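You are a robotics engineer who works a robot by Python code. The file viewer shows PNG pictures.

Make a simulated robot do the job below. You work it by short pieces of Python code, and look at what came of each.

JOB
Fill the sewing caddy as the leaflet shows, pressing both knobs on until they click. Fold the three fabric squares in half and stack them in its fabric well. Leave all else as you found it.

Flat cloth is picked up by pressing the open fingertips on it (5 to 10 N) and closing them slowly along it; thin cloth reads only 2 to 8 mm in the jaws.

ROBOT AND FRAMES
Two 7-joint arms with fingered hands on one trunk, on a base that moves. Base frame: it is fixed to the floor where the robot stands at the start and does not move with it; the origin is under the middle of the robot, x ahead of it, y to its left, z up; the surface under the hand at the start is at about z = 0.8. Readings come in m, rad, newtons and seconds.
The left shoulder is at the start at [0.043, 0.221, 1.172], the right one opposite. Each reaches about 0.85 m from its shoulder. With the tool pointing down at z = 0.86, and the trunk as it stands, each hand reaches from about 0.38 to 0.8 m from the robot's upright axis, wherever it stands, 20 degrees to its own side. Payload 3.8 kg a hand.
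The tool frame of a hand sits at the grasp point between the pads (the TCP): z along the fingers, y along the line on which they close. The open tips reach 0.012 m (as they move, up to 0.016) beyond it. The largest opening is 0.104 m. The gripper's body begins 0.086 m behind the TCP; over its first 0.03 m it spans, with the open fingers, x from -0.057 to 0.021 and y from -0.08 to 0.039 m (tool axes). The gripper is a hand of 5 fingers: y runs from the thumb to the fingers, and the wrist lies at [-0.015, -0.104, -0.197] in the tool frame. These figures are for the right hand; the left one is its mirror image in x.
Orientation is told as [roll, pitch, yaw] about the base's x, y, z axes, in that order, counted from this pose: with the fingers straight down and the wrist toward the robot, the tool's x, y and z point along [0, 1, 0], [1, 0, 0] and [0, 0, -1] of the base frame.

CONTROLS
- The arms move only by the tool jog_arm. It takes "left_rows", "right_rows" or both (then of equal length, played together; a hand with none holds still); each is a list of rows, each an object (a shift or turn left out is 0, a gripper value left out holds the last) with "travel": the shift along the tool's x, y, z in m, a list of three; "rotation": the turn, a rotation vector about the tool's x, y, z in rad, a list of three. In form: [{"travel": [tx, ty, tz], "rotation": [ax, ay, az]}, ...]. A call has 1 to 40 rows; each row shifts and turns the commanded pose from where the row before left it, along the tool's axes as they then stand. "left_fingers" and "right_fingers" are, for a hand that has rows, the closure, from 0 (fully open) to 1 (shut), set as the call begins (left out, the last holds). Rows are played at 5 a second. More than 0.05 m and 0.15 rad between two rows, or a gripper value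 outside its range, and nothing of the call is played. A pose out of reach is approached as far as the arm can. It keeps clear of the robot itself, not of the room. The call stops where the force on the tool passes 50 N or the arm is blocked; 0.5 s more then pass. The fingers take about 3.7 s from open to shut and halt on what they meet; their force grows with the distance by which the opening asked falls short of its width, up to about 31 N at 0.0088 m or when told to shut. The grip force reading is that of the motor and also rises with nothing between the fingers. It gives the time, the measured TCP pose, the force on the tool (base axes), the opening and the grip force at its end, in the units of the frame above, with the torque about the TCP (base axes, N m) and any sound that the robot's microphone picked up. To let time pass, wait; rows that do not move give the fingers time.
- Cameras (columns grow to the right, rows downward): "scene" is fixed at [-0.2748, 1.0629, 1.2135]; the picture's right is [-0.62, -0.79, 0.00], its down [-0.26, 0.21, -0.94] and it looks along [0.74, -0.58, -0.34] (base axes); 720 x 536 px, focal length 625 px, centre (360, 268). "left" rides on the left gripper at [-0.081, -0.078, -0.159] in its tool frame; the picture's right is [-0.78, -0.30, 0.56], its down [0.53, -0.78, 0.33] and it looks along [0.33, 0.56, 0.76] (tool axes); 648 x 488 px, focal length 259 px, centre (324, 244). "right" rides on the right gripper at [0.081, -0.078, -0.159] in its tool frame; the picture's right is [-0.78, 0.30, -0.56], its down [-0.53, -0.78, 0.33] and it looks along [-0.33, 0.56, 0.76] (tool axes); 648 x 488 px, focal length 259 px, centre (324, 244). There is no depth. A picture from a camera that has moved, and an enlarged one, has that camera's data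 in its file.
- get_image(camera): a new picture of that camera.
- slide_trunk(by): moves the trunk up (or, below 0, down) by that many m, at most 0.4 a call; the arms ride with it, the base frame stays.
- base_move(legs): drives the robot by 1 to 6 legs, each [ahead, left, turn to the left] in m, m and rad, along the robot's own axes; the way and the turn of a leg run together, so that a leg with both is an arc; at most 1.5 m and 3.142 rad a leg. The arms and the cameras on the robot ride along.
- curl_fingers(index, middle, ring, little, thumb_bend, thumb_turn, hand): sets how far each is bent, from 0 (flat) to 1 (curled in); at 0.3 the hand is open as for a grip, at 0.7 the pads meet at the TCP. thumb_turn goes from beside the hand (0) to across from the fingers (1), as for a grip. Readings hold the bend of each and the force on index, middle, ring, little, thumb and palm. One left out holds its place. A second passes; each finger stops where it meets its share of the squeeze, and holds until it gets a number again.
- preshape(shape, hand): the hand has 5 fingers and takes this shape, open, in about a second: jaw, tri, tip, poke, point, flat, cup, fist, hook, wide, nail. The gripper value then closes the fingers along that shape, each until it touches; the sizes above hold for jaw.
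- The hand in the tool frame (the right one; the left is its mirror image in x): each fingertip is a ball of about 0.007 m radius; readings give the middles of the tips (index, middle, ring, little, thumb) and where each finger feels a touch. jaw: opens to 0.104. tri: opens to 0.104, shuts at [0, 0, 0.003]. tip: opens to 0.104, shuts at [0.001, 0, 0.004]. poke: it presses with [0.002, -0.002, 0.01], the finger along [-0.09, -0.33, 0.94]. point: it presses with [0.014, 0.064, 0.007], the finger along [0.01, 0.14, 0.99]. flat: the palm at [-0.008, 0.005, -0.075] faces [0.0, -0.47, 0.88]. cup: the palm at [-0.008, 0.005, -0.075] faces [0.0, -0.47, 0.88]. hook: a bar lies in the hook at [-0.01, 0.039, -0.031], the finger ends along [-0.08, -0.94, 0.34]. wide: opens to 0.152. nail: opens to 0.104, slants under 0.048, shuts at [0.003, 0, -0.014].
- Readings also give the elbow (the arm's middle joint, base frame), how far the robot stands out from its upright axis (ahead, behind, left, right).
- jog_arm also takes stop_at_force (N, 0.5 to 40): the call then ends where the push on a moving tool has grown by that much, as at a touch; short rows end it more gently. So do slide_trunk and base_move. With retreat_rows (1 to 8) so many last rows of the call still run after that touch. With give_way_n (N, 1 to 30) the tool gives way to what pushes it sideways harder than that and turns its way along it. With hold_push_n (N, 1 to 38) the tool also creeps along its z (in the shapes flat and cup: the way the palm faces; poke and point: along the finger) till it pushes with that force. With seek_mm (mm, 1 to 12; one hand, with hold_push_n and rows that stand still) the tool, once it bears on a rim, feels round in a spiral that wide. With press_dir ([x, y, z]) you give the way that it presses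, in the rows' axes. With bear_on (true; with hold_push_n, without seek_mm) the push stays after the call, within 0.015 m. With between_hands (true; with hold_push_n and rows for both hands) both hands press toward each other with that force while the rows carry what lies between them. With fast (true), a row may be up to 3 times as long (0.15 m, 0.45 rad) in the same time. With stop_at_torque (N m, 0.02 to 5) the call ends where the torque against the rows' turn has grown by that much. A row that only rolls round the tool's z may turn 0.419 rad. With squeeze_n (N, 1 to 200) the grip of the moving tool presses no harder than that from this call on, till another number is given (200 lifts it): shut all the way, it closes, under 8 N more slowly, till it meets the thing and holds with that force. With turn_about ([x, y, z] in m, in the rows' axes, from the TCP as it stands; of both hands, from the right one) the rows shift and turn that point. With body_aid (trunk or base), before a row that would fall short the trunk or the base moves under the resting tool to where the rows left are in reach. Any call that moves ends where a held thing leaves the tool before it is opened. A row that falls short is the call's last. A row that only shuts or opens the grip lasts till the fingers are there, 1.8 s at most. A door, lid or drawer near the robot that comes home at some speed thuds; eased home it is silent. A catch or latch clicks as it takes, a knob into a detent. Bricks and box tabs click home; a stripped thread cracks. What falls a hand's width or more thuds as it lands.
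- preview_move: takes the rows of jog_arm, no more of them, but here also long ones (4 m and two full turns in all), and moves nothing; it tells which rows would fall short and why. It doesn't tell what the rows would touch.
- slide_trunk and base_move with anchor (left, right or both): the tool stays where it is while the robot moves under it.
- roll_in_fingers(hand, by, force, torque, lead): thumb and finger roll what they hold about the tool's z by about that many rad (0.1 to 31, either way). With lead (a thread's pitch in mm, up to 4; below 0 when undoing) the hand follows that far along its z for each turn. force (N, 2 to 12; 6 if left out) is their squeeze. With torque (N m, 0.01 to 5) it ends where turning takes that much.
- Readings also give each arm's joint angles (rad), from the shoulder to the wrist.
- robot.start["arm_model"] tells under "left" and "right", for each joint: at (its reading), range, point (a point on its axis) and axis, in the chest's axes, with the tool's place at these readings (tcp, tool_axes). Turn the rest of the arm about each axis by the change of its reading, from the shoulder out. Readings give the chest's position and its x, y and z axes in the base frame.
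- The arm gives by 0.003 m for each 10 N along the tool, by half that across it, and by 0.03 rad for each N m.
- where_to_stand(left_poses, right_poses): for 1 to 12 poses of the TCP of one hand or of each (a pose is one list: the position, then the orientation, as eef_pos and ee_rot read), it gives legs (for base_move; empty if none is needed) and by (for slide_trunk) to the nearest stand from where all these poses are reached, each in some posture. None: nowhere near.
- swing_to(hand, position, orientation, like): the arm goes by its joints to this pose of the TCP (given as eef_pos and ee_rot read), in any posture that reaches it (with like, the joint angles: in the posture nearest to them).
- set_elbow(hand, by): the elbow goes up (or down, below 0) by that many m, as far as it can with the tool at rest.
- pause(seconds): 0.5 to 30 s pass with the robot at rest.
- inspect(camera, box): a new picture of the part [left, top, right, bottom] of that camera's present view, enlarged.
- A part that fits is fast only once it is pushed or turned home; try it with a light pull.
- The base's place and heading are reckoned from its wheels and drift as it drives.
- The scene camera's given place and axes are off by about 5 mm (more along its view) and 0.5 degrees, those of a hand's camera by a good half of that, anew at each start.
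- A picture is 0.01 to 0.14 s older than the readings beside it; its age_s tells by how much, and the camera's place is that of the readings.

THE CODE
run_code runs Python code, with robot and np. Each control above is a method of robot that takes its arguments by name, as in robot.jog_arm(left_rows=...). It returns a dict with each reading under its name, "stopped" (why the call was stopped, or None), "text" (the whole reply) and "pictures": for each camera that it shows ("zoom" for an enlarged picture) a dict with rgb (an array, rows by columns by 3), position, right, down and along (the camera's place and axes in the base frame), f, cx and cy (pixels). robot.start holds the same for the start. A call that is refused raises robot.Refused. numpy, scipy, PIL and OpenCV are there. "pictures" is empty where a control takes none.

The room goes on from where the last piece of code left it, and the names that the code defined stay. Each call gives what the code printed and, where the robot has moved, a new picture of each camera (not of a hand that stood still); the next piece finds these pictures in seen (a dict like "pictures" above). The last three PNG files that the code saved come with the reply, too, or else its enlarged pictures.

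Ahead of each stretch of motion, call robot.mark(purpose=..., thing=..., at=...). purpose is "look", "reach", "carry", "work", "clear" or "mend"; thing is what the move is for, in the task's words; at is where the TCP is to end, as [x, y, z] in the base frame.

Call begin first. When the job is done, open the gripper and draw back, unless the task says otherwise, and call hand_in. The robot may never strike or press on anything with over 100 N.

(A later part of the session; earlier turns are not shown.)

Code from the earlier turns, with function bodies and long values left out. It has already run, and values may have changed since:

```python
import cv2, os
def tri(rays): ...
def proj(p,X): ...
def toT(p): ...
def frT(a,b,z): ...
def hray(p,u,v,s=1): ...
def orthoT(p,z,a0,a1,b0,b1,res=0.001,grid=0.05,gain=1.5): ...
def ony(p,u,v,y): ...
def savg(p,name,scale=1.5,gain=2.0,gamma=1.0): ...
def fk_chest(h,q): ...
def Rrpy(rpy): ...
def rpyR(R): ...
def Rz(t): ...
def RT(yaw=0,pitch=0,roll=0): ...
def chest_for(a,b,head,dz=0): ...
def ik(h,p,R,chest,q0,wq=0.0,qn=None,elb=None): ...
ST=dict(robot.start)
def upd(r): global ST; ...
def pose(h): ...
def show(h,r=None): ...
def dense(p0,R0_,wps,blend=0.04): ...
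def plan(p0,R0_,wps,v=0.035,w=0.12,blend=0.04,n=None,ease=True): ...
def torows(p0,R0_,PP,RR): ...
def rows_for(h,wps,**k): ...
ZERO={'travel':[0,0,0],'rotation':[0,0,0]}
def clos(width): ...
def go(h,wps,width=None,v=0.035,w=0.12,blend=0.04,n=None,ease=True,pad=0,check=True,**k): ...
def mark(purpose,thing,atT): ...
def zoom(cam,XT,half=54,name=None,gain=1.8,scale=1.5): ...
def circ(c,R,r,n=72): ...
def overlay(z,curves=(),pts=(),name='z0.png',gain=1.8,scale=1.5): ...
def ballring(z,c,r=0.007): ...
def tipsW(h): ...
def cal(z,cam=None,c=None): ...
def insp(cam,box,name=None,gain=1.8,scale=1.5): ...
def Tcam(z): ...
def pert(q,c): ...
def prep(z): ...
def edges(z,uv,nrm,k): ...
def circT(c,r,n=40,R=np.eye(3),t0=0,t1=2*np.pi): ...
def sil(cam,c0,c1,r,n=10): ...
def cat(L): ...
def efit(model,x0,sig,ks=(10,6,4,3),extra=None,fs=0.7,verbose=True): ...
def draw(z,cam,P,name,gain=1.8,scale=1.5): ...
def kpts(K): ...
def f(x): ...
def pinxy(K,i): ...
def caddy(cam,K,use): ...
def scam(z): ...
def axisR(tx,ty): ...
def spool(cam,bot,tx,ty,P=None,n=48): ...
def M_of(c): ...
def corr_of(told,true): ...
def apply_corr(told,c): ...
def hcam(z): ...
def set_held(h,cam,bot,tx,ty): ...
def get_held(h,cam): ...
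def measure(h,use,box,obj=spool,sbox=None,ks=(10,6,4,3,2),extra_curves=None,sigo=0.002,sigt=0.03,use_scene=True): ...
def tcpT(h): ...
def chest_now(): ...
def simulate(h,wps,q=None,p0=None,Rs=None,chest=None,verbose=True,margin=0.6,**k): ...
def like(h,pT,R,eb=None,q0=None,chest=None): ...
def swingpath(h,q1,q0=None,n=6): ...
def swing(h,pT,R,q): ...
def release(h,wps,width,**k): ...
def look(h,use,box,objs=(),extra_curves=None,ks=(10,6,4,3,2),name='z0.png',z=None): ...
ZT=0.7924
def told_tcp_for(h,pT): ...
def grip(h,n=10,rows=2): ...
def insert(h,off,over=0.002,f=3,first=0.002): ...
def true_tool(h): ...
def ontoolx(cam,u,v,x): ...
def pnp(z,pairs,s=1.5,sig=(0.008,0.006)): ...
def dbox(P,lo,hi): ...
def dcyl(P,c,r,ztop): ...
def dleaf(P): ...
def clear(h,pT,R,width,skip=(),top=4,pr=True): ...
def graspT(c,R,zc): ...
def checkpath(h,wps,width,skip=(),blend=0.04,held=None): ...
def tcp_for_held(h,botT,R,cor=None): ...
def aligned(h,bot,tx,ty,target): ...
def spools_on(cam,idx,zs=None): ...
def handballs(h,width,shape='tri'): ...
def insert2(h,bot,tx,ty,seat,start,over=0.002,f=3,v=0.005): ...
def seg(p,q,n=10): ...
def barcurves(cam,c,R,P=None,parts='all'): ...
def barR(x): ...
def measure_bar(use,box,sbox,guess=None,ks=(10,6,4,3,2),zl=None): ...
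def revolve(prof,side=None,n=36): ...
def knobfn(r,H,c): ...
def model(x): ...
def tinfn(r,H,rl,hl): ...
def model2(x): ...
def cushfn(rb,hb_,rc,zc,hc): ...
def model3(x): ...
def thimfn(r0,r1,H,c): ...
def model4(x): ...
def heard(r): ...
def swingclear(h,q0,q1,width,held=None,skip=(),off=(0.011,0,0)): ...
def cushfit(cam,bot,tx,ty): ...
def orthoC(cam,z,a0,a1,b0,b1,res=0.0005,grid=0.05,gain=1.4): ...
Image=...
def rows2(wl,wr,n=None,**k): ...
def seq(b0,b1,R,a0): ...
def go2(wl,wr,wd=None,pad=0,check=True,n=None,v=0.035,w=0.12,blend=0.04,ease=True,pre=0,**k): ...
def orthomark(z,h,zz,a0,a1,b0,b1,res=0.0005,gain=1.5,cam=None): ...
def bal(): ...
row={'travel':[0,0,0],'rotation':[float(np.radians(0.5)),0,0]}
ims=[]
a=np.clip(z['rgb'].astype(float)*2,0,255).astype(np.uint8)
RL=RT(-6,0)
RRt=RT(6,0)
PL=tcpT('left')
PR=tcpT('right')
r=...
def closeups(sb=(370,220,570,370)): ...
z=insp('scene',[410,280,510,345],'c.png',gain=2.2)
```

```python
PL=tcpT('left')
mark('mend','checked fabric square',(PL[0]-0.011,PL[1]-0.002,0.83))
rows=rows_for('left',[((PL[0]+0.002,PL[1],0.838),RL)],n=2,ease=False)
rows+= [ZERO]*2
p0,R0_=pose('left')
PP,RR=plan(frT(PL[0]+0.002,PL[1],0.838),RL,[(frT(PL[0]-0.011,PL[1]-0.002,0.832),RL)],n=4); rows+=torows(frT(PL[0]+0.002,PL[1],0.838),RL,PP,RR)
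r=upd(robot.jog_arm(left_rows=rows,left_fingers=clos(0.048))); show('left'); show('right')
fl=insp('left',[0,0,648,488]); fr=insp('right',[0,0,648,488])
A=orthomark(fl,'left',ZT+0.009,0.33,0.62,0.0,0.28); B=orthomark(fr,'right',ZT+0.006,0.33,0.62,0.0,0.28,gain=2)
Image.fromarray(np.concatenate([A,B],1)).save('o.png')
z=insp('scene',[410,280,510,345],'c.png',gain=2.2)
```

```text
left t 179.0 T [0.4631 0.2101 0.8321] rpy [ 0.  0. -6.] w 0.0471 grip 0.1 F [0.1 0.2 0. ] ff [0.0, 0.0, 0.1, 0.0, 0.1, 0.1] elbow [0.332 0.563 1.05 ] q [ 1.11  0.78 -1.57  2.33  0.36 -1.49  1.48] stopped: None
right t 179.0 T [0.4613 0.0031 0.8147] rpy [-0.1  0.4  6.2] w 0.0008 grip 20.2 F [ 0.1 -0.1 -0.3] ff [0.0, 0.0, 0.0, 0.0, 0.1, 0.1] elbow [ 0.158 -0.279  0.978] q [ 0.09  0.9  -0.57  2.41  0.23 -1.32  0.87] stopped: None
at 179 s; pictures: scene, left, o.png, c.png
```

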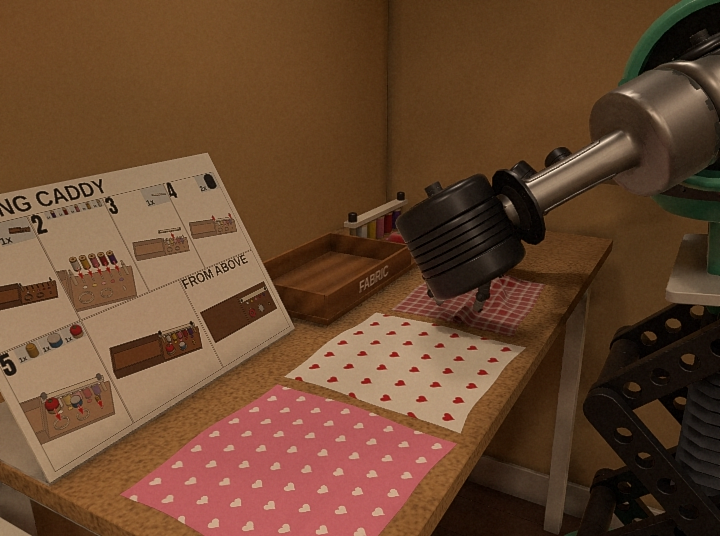

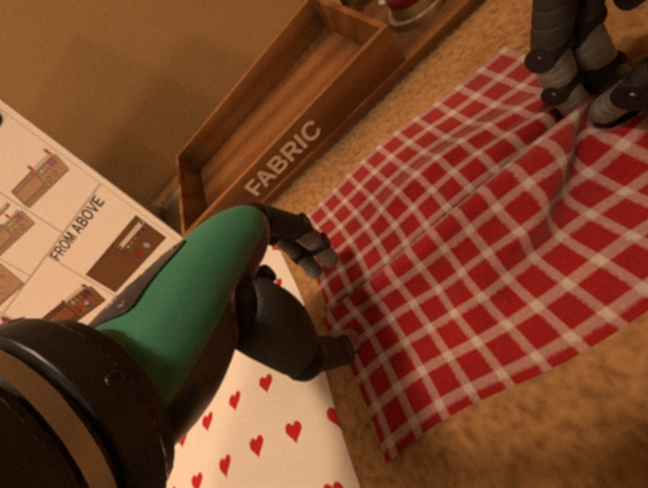

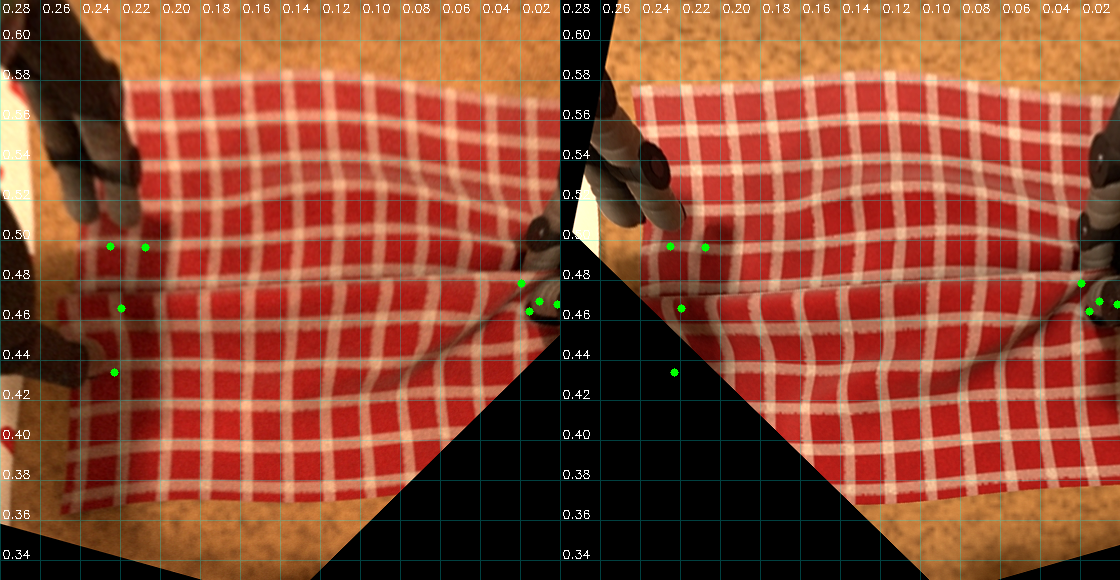

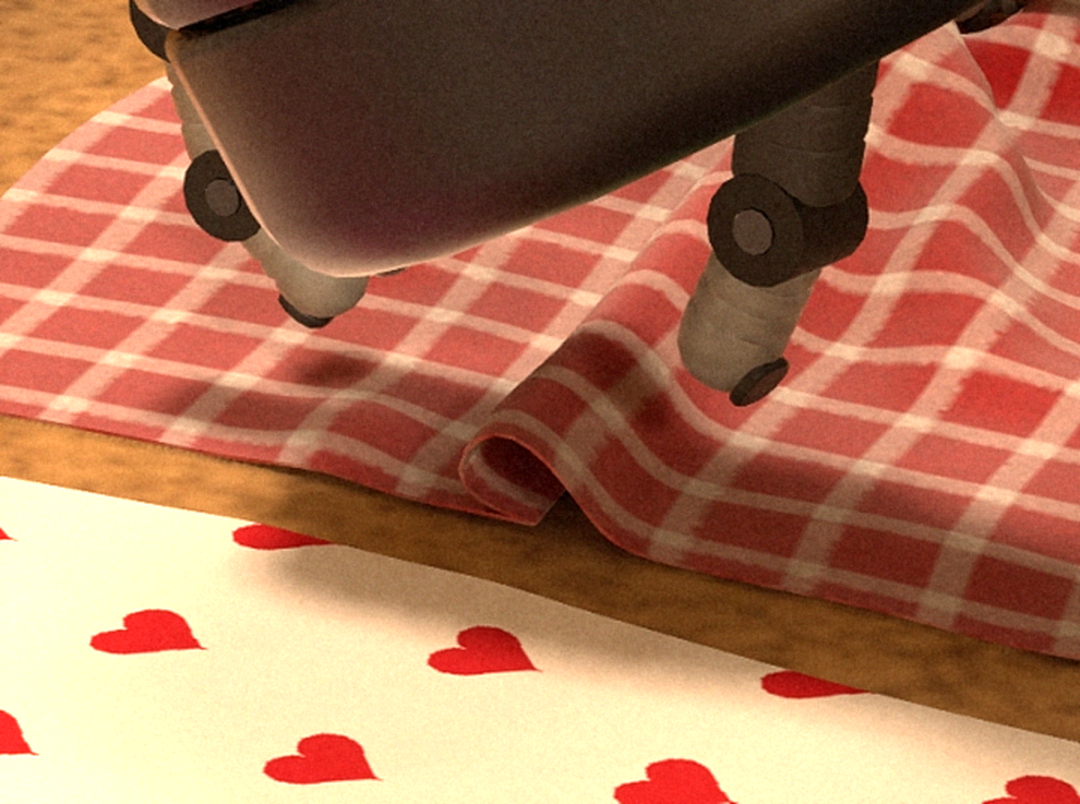

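```python
PL=tcpT('left')
mark('mend','checked fabric square',(PL[0]+0.007,PL[1],0.813))
r=go('left',[((PL[0]+0.007,PL[1],0.816),RL)],width=0.044,n=3,check=False)
r=upd(robot.jog_arm(left_rows=[ZERO]*5,hold_push_n=6)); show('left'); bal()
r=upd(robot.jog_arm(left_rows=[ZERO]*14,left_fingers=1.0,hold_push_n=6,squeeze_n=7.5)); show('left'); bal(); print(ST['left_fingertips'])
closeups((410,280,510,355))
```

```text
left t 180.1 T [0.4695 0.2101 0.8158] rpy [ 0.1  0.1 -6. ] w 0.0429 grip 0.1 F [0.2 0.1 0.3] ff [0.1, 0.0, 0.0, 0.0, 0.0, 0.1] elbow [0.331 0.562 1.044] q [ 1.09  0.77 -1.59  2.28  0.33 -1.45  1.48] stopped: None
left t 181.4 T [0.4704 0.2102 0.8131] rpy [ 0.1  0.  -6. ] w 0.0445 grip 0.0 F [-0.4  1.4  6.4] ff [0.1, 0.1, 0.0, 0.0, 0.1, 0.0] elbow [0.331 0.561 1.043] q [ 1.09  0.76 -1.59  2.27  0.32 -1.44  1.48] stopped: None
left F [-0.4  1.4  6.4] tq [-0.033 -0.03   0.   ] centre of push a 0.0134
right F [-0.2  0.4 -0.1] tq [-0.043 -0.026 -0.03 ] centre of push a 0.2122
left t 184.7 T [0.4714 0.2099 0.8125] rpy [ 0.  -0.3 -5.9] w 0.0148 grip 7.6 F [2.7 0.1 5.5] ff [0.1, 0.0, 0.0, 0.1, 0.2, 0.1] elbow [0.33  0.561 1.042] q [ 1.08  0.76 -1.59  2.27  0.31 -1.44  1.48] stopped: None
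left F [2.7 0.1 5.5] tq [-0.048 -0.067  0.03 ] centre of push a 0.0224
right F [0.1 0.1 0.5] tq [-0.013  0.048  0.   ] centre of push a -0.1064
[[-0.0088, 0.019, 0.0035], [0.0098, 0.0039, 0.0026], [0.0248, -0.0055, -0.0648], [0.0371, -0.0059, -0.0705], [-0.0015, -0.0076, 0.0013]]
at 185 s; pictures: scene, left, f.png
```

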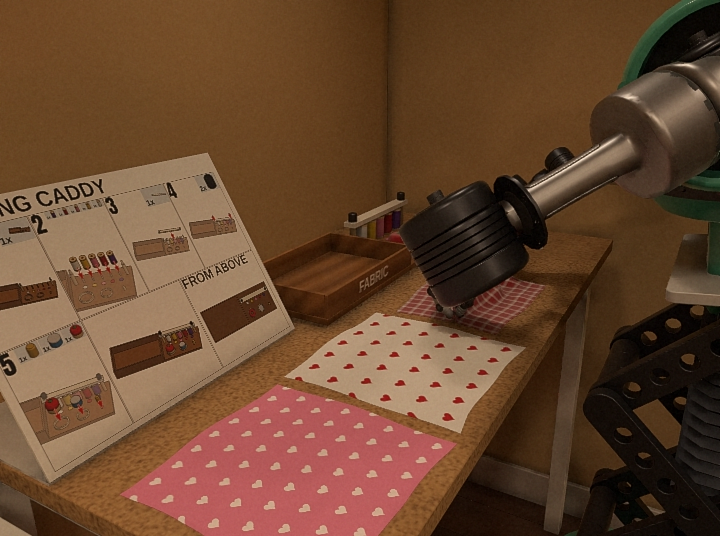

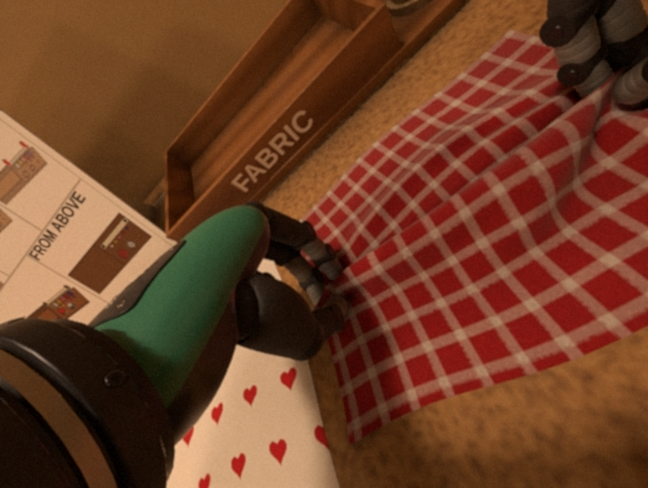

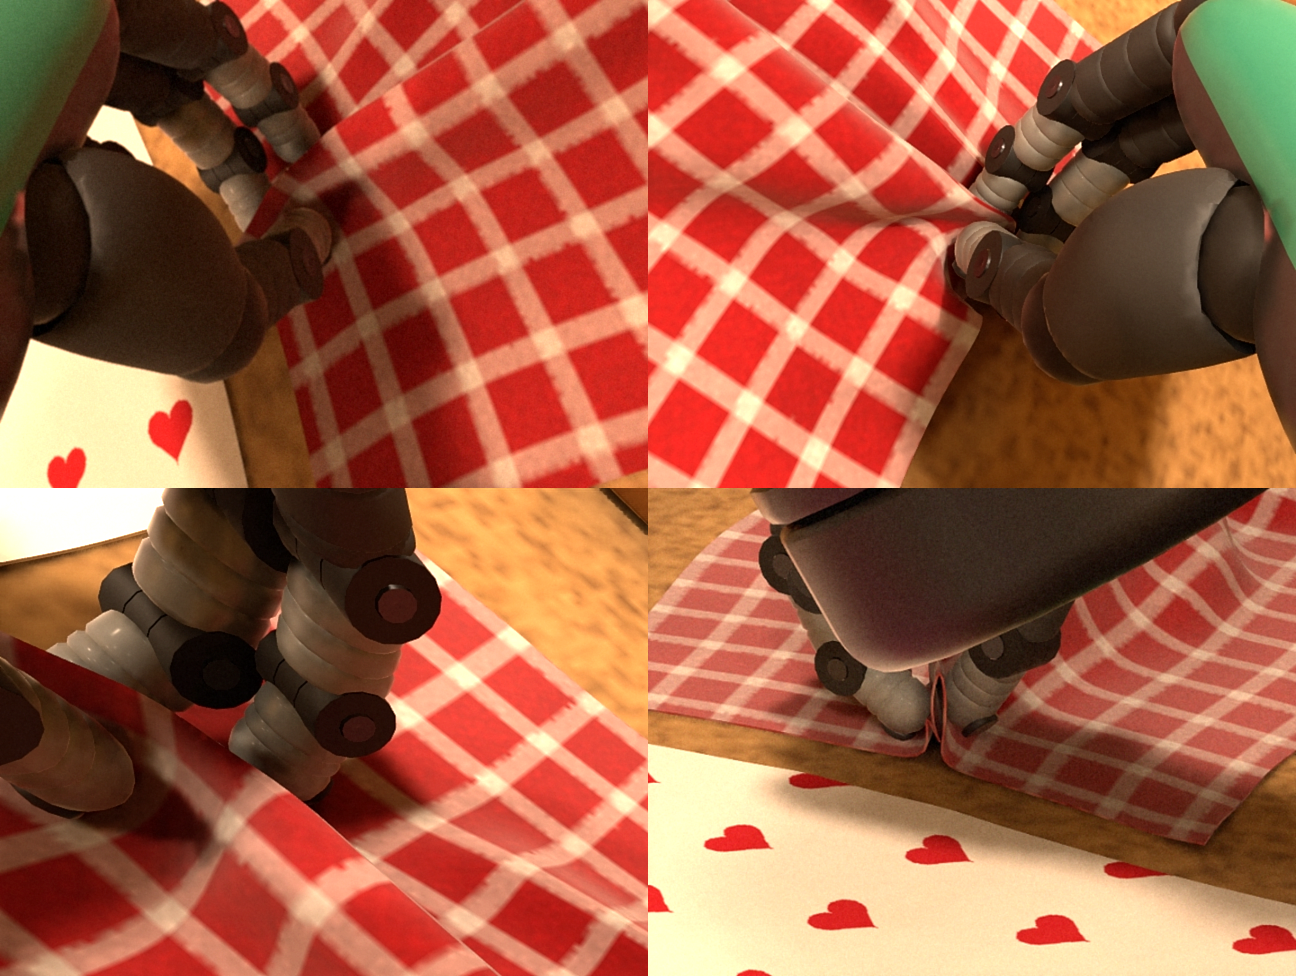

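```python
PL=tcpT('left'); PR=tcpT('right')
mark('carry','checked fabric square',(0.68,0.19,0.84))
wl=[((PL[0]+0.001,PL[1],0.825),RL),((0.482,PL[1]+0.001,0.855),RL),((0.50,PL[1]+0.002,0.89),RL)]
wr=[((PR[0]+0.002,PR[1],0.826),RRt),((0.477,PR[1]-0.001,0.856),RRt),((0.495,PR[1]-0.001,0.893),RRt)]
r=go2(wl,wr,n=8,blend=0.015,squeeze_n=18,pre=1)
closeups((370,200,570,350)); print(ST['left_fingertips'],ST['right_fingertips'])
```

```text
left t 186.8 T [0.4988 0.2119 0.8873] rpy [ 0.   0.1 -6. ] w 0.0042 grip 18.2 F [ 0.2 -0.6  0.2] ff [0.0, 0.1, 0.0, 0.1, 0.1, 0.1] elbow [0.346 0.563 1.073] q [ 1.22  0.77 -1.44  2.31  0.56 -1.52  1.39] stopped: None
right t 186.8 T [0.4953 0.0021 0.8929] rpy [ 0.1 -0.1  6.1] w 0.0004 grip 18.0 F [-0.4  0.9  0.1] ff [0.0, 0.0, 0.0, 0.0, 0.0, 0.1] elbow [ 0.204 -0.268  0.976] q [ 0.32  0.83 -0.49  2.44  0.45 -1.54  0.79] stopped: None
[]
[[-0.0082, 0.0117, 0.0036], [0.009, 0.0, 0.0029], [0.026, -0.0049, -0.0655], [0.0373, -0.0067, -0.071], [-0.0048, -0.0031, 0.0003]] [[0.009, 0.0108, 0.0046], [-0.0108, -0.0116, -0.0026], [-0.0255, -0.0045, -0.0658], [-0.0373, -0.0048, -0.0708], [0.0014, -0.0004, 0.0001]]
at 187 s; pictures: scene, right, left, f.png
```

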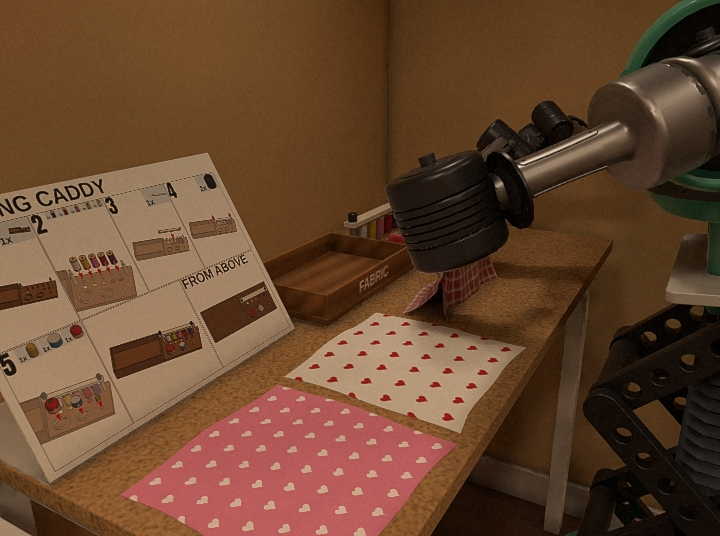

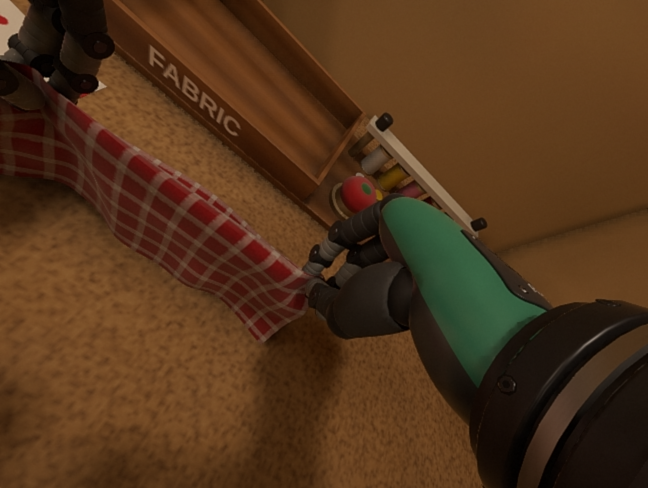

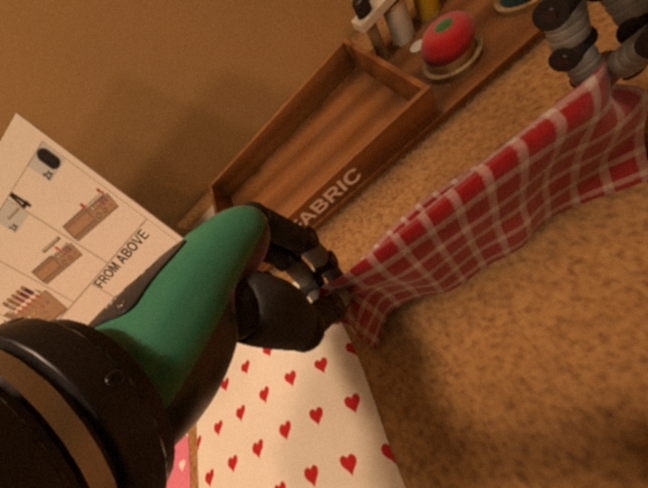

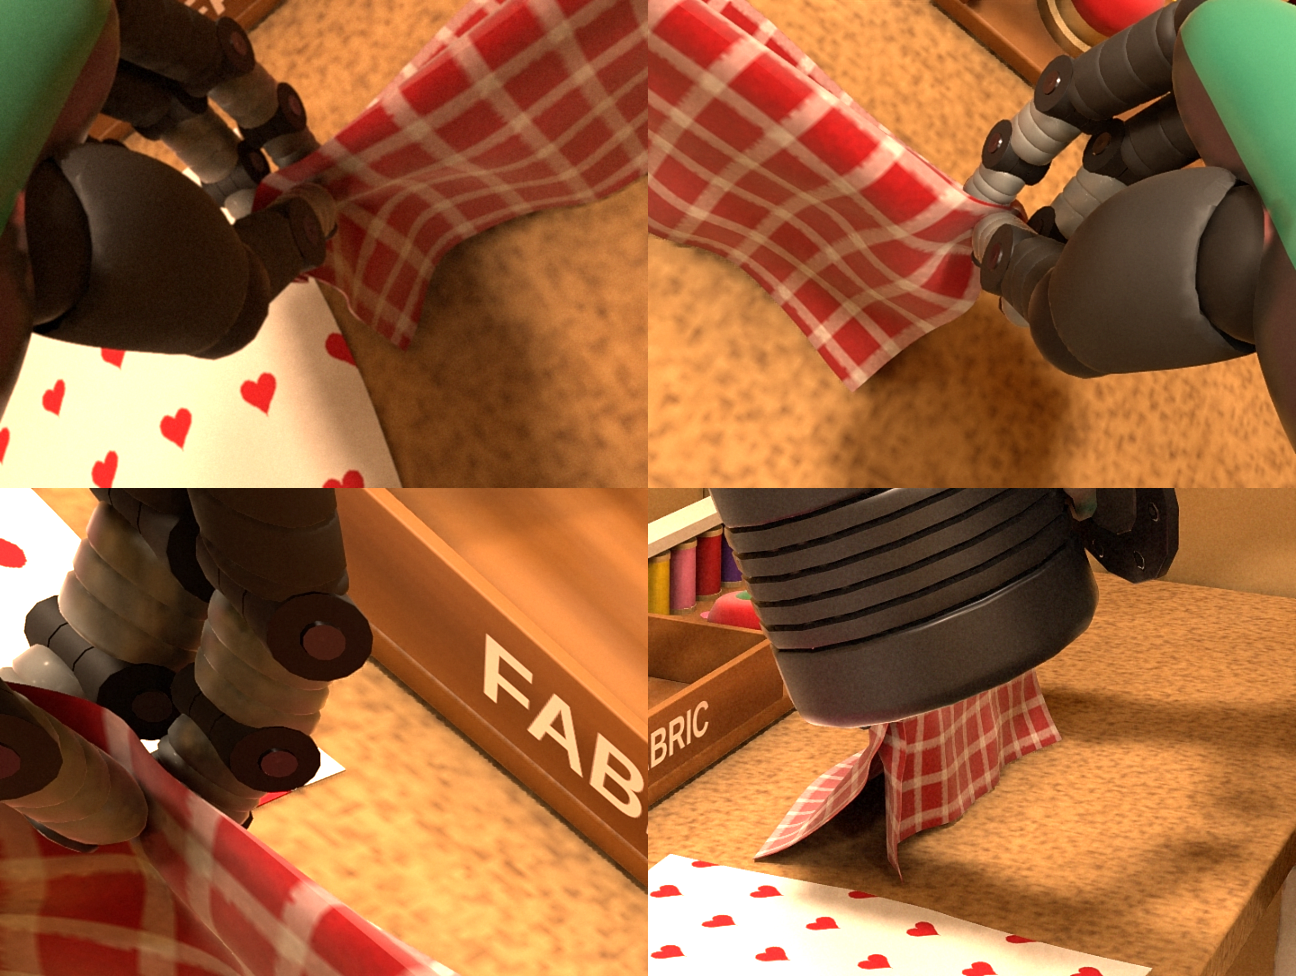

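```python
wl=[((0.535,0.225,0.945),RL),((0.59,0.265,0.975),RL)]
wr=[((0.531,0.015,0.950),RRt),((0.586,0.055,0.98),RRt)]
r=go2(wl,wr,v=0.025,blend=0.03)
closeups((300,130,540,310)); print(ST['left_fingertips'],ST['right_fingertips'])
```

```text
left t 189.1 T [0.5905 0.265  0.9745] rpy [-0.2  0.1 -6.1] w 0.0042 grip 18.4 F [ 0.2 -0.5  0.3] ff [0.1, 0.0, 0.0, 0.0, 0.0, 0.0] elbow [0.345 0.583 1.117] q [ 1.38  0.86 -1.24  2.1   0.87 -1.44  1.08] stopped: None
right t 189.1 T [0.5864 0.0548 0.9796] rpy [0.  0.  5.9] w 0.0004 grip 18.3 F [0.3 0.7 0. ] ff [0.0, 0.1, 0.1, 0.1, 0.0, 0.1] elbow [ 0.326 -0.188  0.988] q [ 0.82  0.51 -0.61  2.11  0.51 -1.78  0.7 ] stopped: None
[]
[[-0.0082, 0.0117, 0.0036], [0.009, 0.0, 0.0029], [0.026, -0.0049, -0.0655], [0.0373, -0.0067, -0.071], [-0.0048, -0.0031, 0.0003]] [[0.009, 0.0108, 0.0046], [-0.0108, -0.0116, -0.0026], [-0.0255, -0.0045, -0.0658], [-0.0373, -0.0048, -0.0708], [0.0014, -0.0004, 0.0001]]
at 190 s; pictures: scene, right, left, f.png
```

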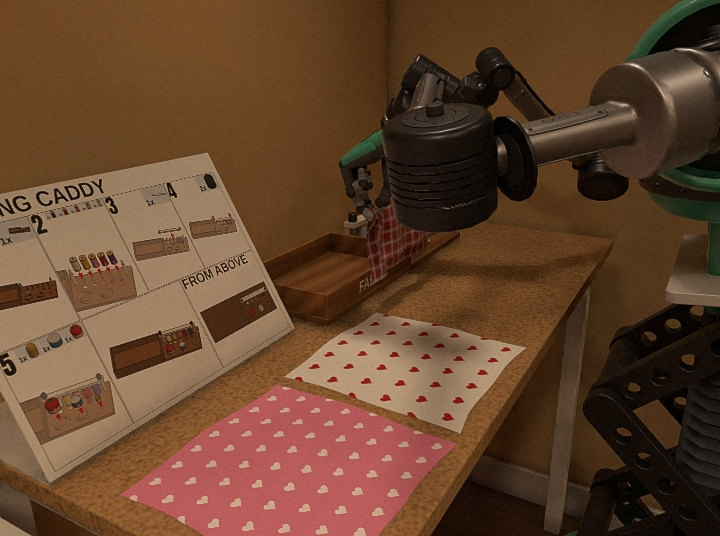

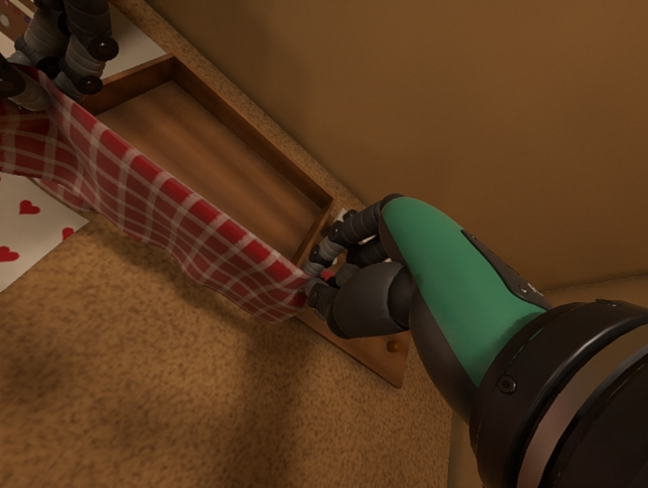

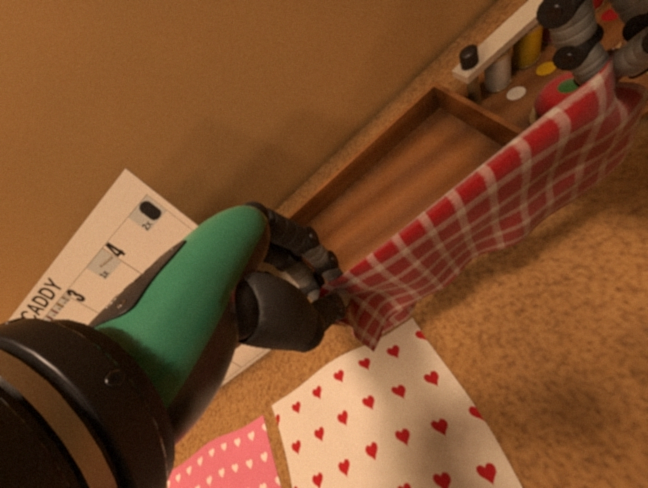

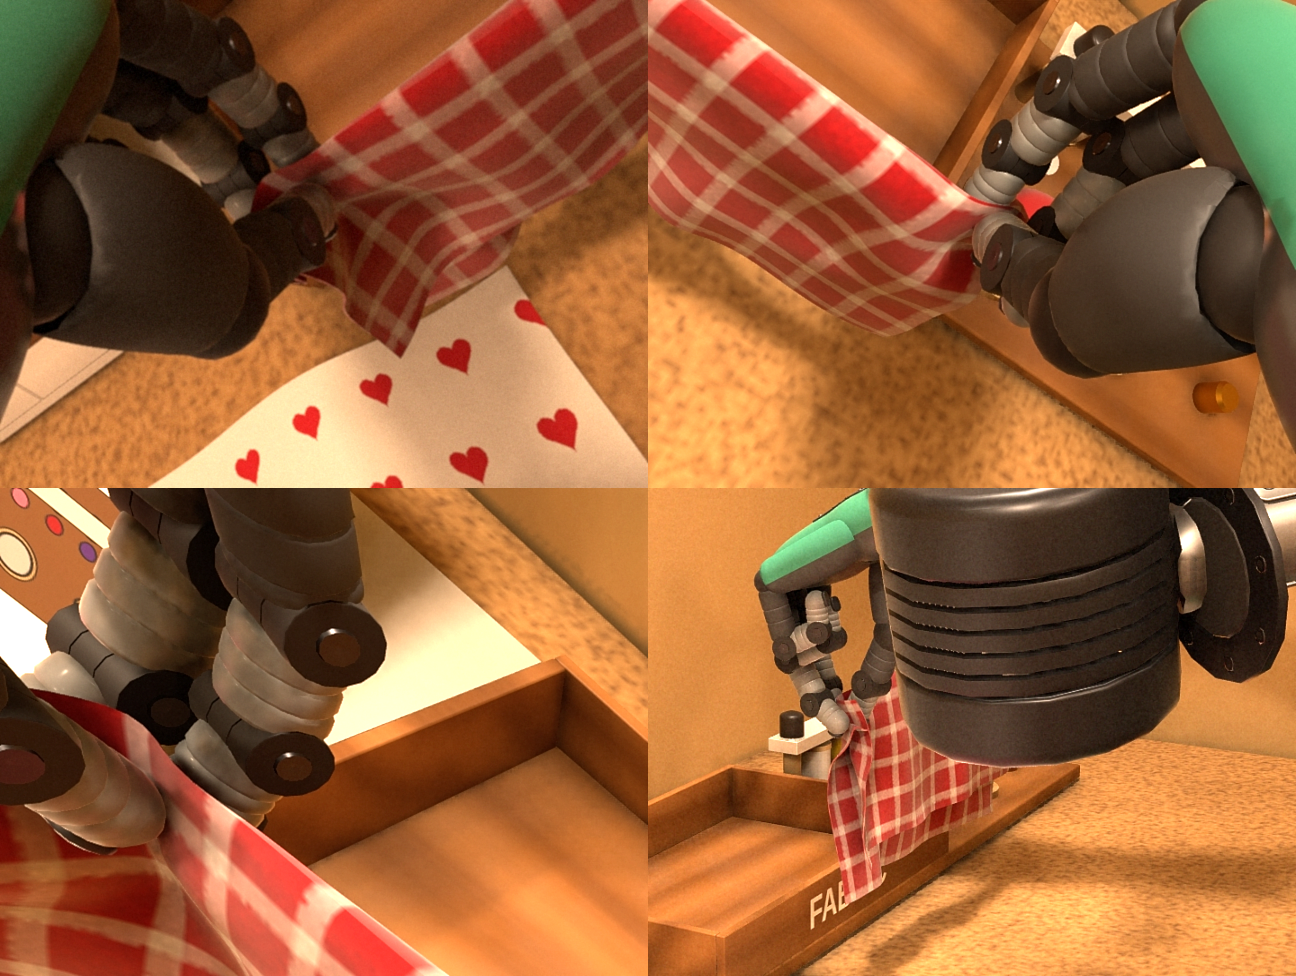

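```python
z=insp('scene',[330,190,460,290],'c.png',gain=2.2); sc=scam(z)
for X in [(0.593,0.29,0.975),(0.593,0.29,0.90),(0.593,0.29,0.87),(0.593,0.29,0.85),(0.593,0.17,0.87),(0.593,0.17,0.85),(0.593,0.04,0.87),(0.593,0.04,0.85)]: print(X,(proj(sc,np.array(X))*1.5).round())
zl=insp('left',[290,40,648,380],'a.png',gain=1.5); zr=insp('right',[0,40,400,340],'b.png',gain=2.2)
print(true_tool('left')[0],true_tool('right')[0])
```

```text
(0.593, 0.29, 0.975) [314. 172.]
(0.593, 0.29, 0.9) [315. 539.]
(0.593, 0.29, 0.87) [315. 680.]
(0.593, 0.29, 0.85) [315. 773.]
(0.593, 0.17, 0.87) [581. 519.]
(0.593, 0.17, 0.85) [579. 604.]
(0.593, 0.04, 0.87) [820. 373.]
(0.593, 0.04, 0.85) [818. 452.]
[0.593  0.2739 0.9783] [0.5942 0.0621 0.9798]
at 190 s; pictures: c.png, a.png, b.png
```

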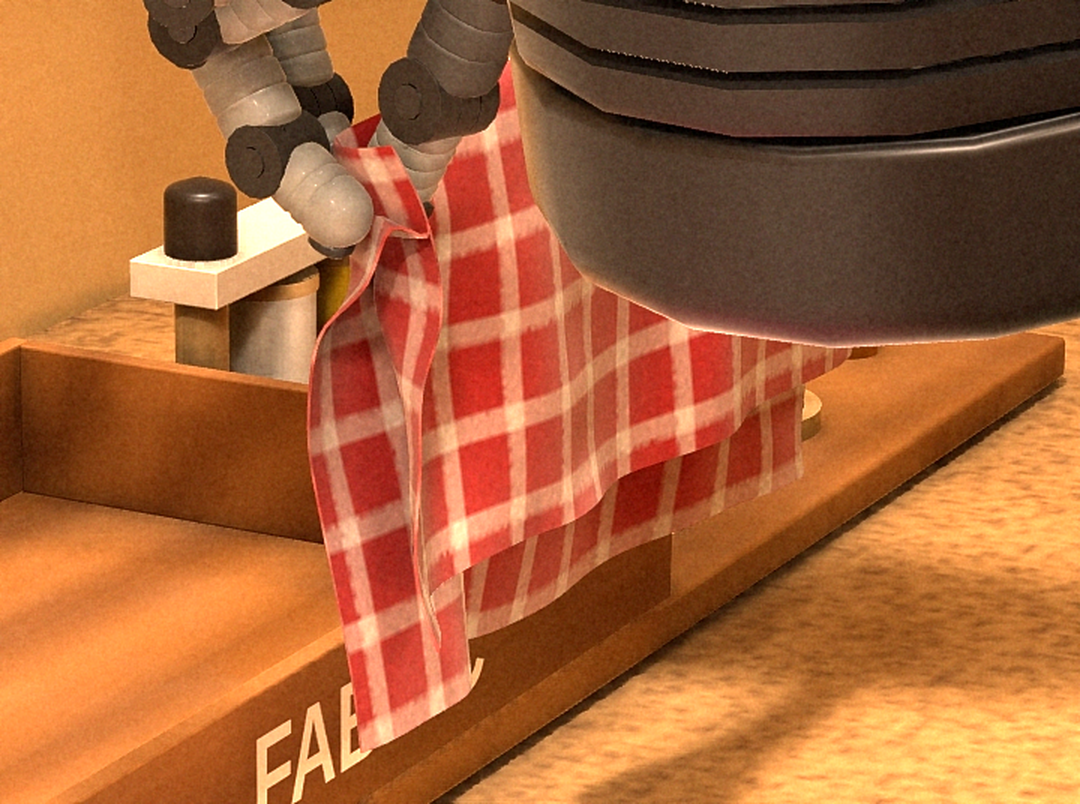

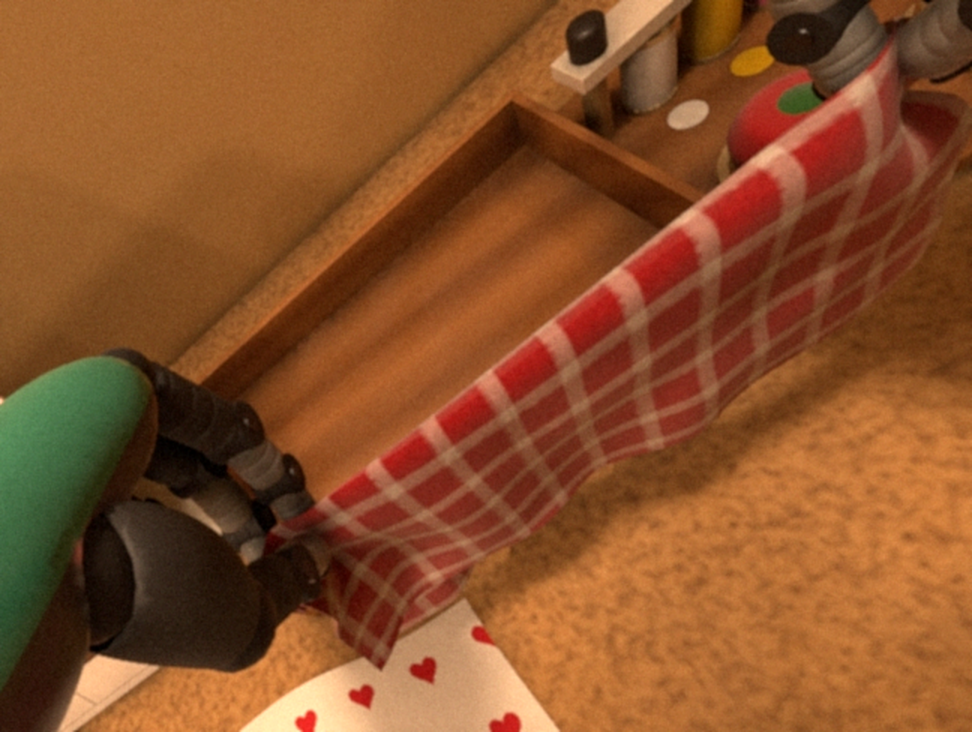

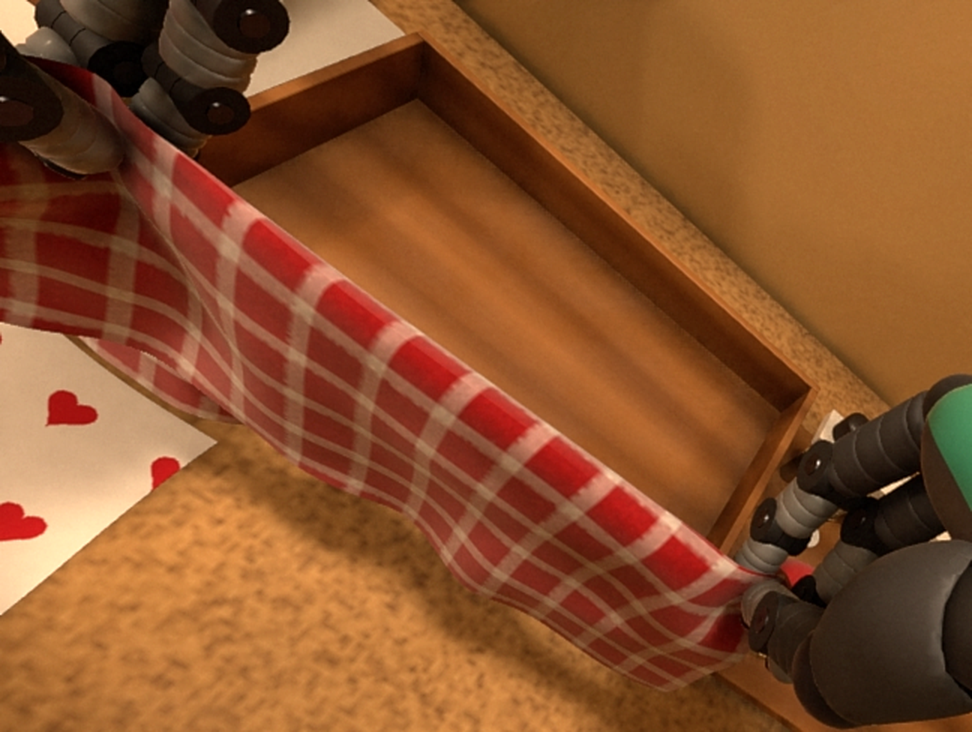

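```python
bL,bR=0.2975,0.0873
def RLp(p): return RT(-6,p)
def RRp(p): return RT(6,p)
wl=[((0.62,bL,0.962),RLp(2)),((0.675,bL,0.925),RLp(6)),((0.72,bL,0.885),RLp(10))]
wr=[((0.616,bR,0.967),RRp(2)),((0.671,bR,0.927),RRp(6)),((0.716,bR,0.885),RRp(10))]
checkpath('left',wl,0.005); checkpath('right',wr,0.005)
r=go2(wl,wr,v=0.02,blend=0.03)
zl=insp('left',[150,0,648,400],'a.png',gain=1.5); zr=insp('right',[0,0,500,400],'b.png',gain=2.2); z=insp('scene',[250,180,460,330],'c.png',gain=2.2)
```

```text
path clearance [('leaflet', 0.0325, [0.72, 0.298, 0.885]), ('well left', 0.0425, [0.72, 0.298, 0.885]), ('well front', 0.0654, [0.696, 0.297, 0.906]), ('well back', 0.0813, [0.72, 0.298, 0.885])]
path clearance [('well right', 0.0454, [0.716, 0.087, 0.885]), ('bar', 0.0541, [0.716, 0.087, 0.885]), ('well front', 0.0645, [0.693, 0.087, 0.906]), ('well back', 0.0781, [0.716, 0.087, 0.885])]
left t 192.2 T [0.7192 0.2982 0.8851] rpy [ 0.1 -9.9 -5.9] w 0.0042 grip 17.8 F [ 0.1 -0.5  0.1] ff [0.1, 0.1, 0.0, 0.0, 0.0, 0.0] elbow [0.352 0.559 1.08 ] q [ 1.24  0.75 -1.31  1.66  0.6  -1.    0.97] stopped: None
right t 192.2 T [0.7155 0.0868 0.8844] rpy [ 0.  -9.6  6. ] w 0.0004 grip 17.6 F [0.1 0.4 0. ] ff [0.1, 0.1, 0.1, 0.1, 0.0, 0.0] elbow [ 0.337 -0.146  0.976] q [ 0.83  0.36 -0.75  1.61  0.26 -1.24  0.65] stopped: None
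[]
at 192 s; pictures: scene, right, left, a.png, b.png, c.png
```

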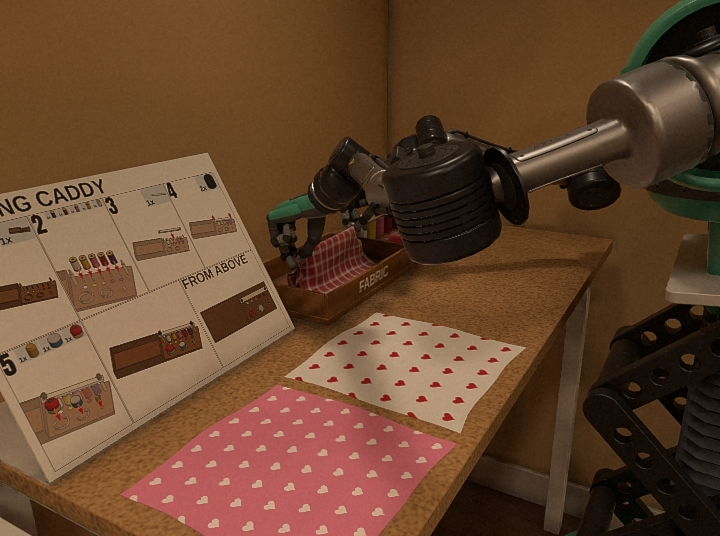

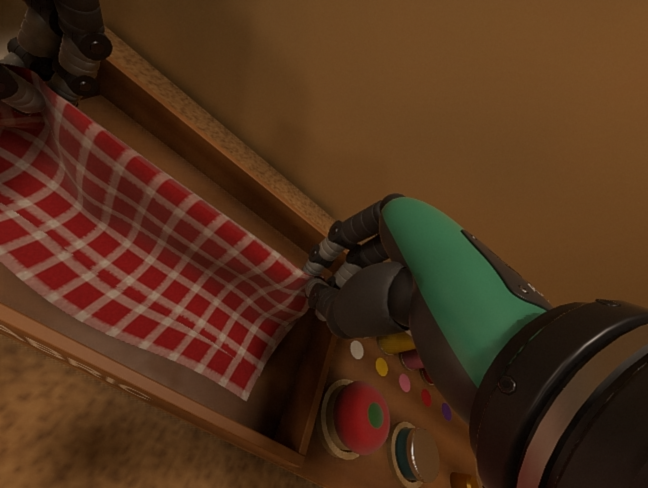

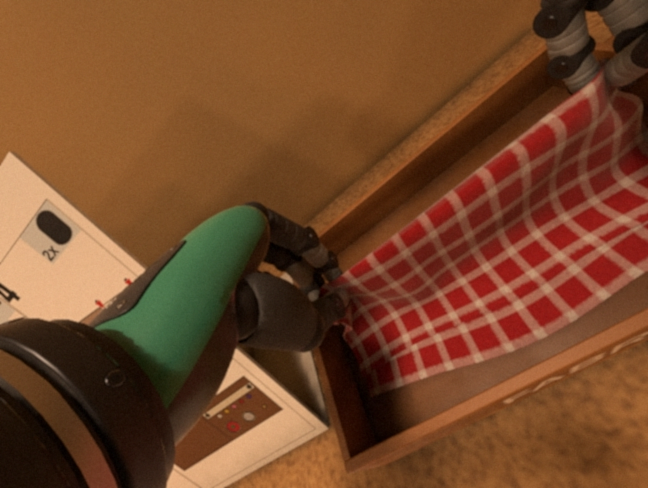

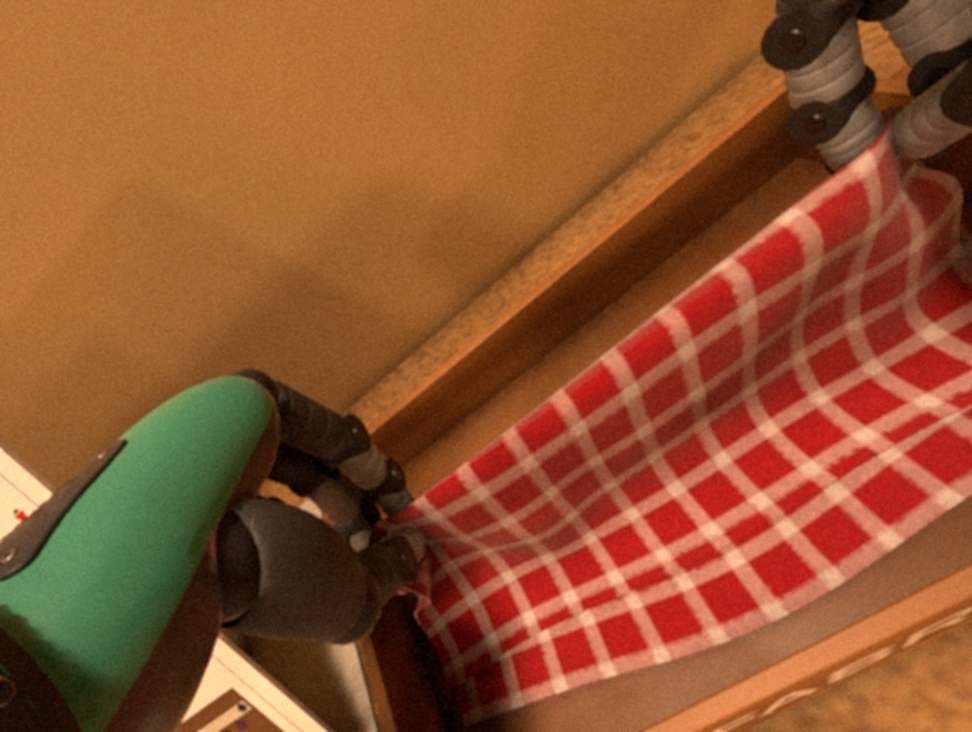

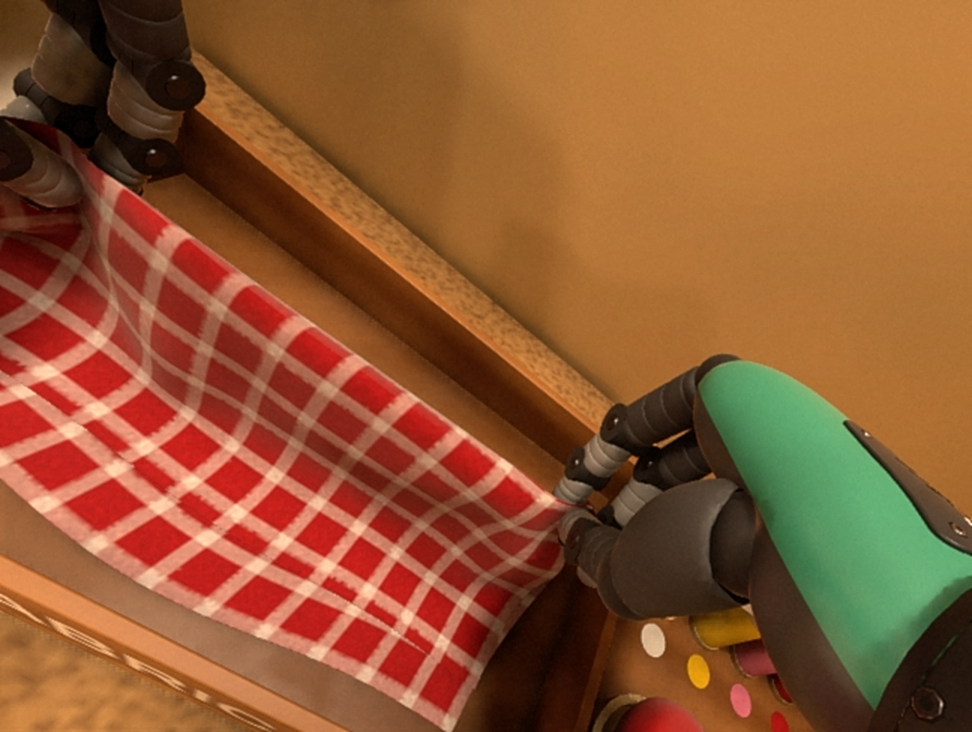

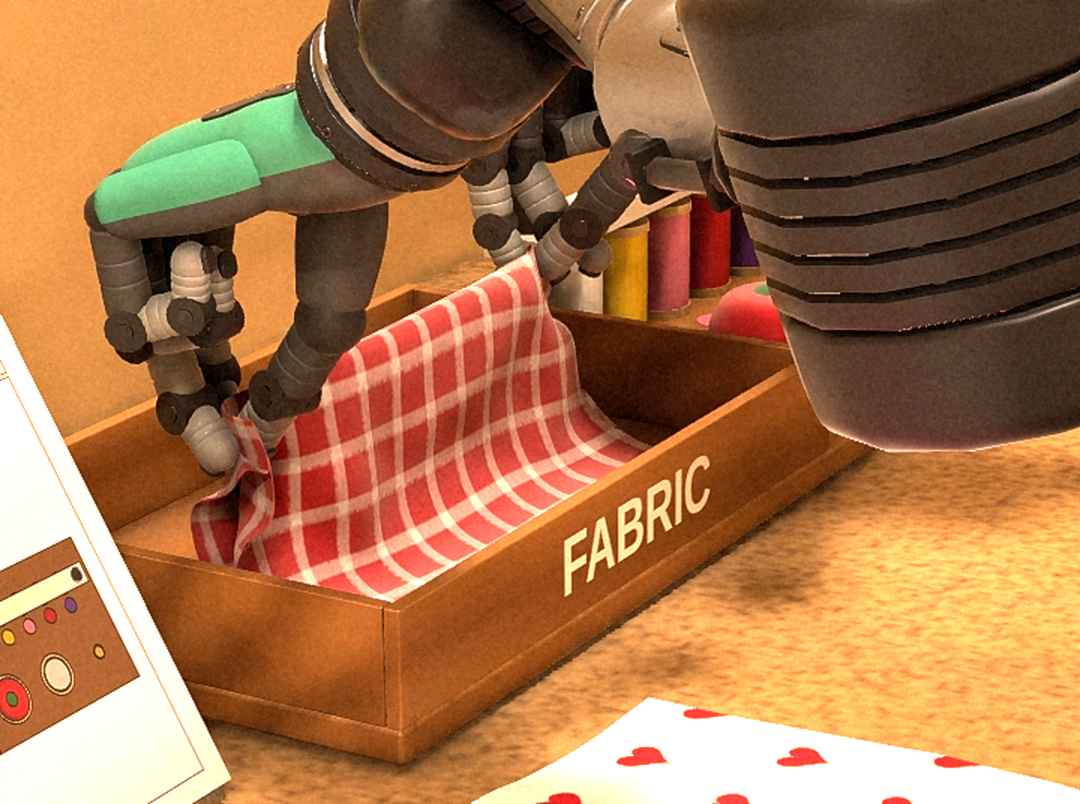

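```python
fl=insp('left',[0,0,648,488]); fr=insp('right',[0,0,648,488])
def wellcurves(cam):
    L=[seg((0.635,0.05,0.848),(0.635,0.345,0.848),24),seg((0.641,0.05,0.848),(0.641,0.345,0.848),24),seg((0.8225,0.09,0.848),(0.8225,0.29,0.848),20),seg((0.8165,0.09,0.848),(0.8165,0.29,0.848),20)]
    if cam['position'][1]>0.2: L+=[seg((0.64,0.351,0.848),(0.71,0.351,0.848),14),seg((0.64,0.345,0.848),(0.71,0.345,0.848),14)]
    else: L+=[seg((0.64,0.042,0.848),(0.74,0.042,0.848),14),seg((0.64,0.048,0.848),(0.74,0.048,0.848),14)]
    return L
for z,nm in((fl,'a.png'),(fr,'b.png')):
    draw(z,hcam(z),cat(wellcurves(hcam(z)))[0],nm,gain=1.5 if z is fl else 2.4)
A=orthomark(fl,'left',0.812,0.61,0.85,0.02,0.37); B=orthomark(fr,'right',0.812,0.61,0.85,0.02,0.37,gain=2.4)
Image.fromarray(np.concatenate([A,B],1)).save('o.png')
```

```text
at 192 s; pictures: a.png, b.png, o.png
```

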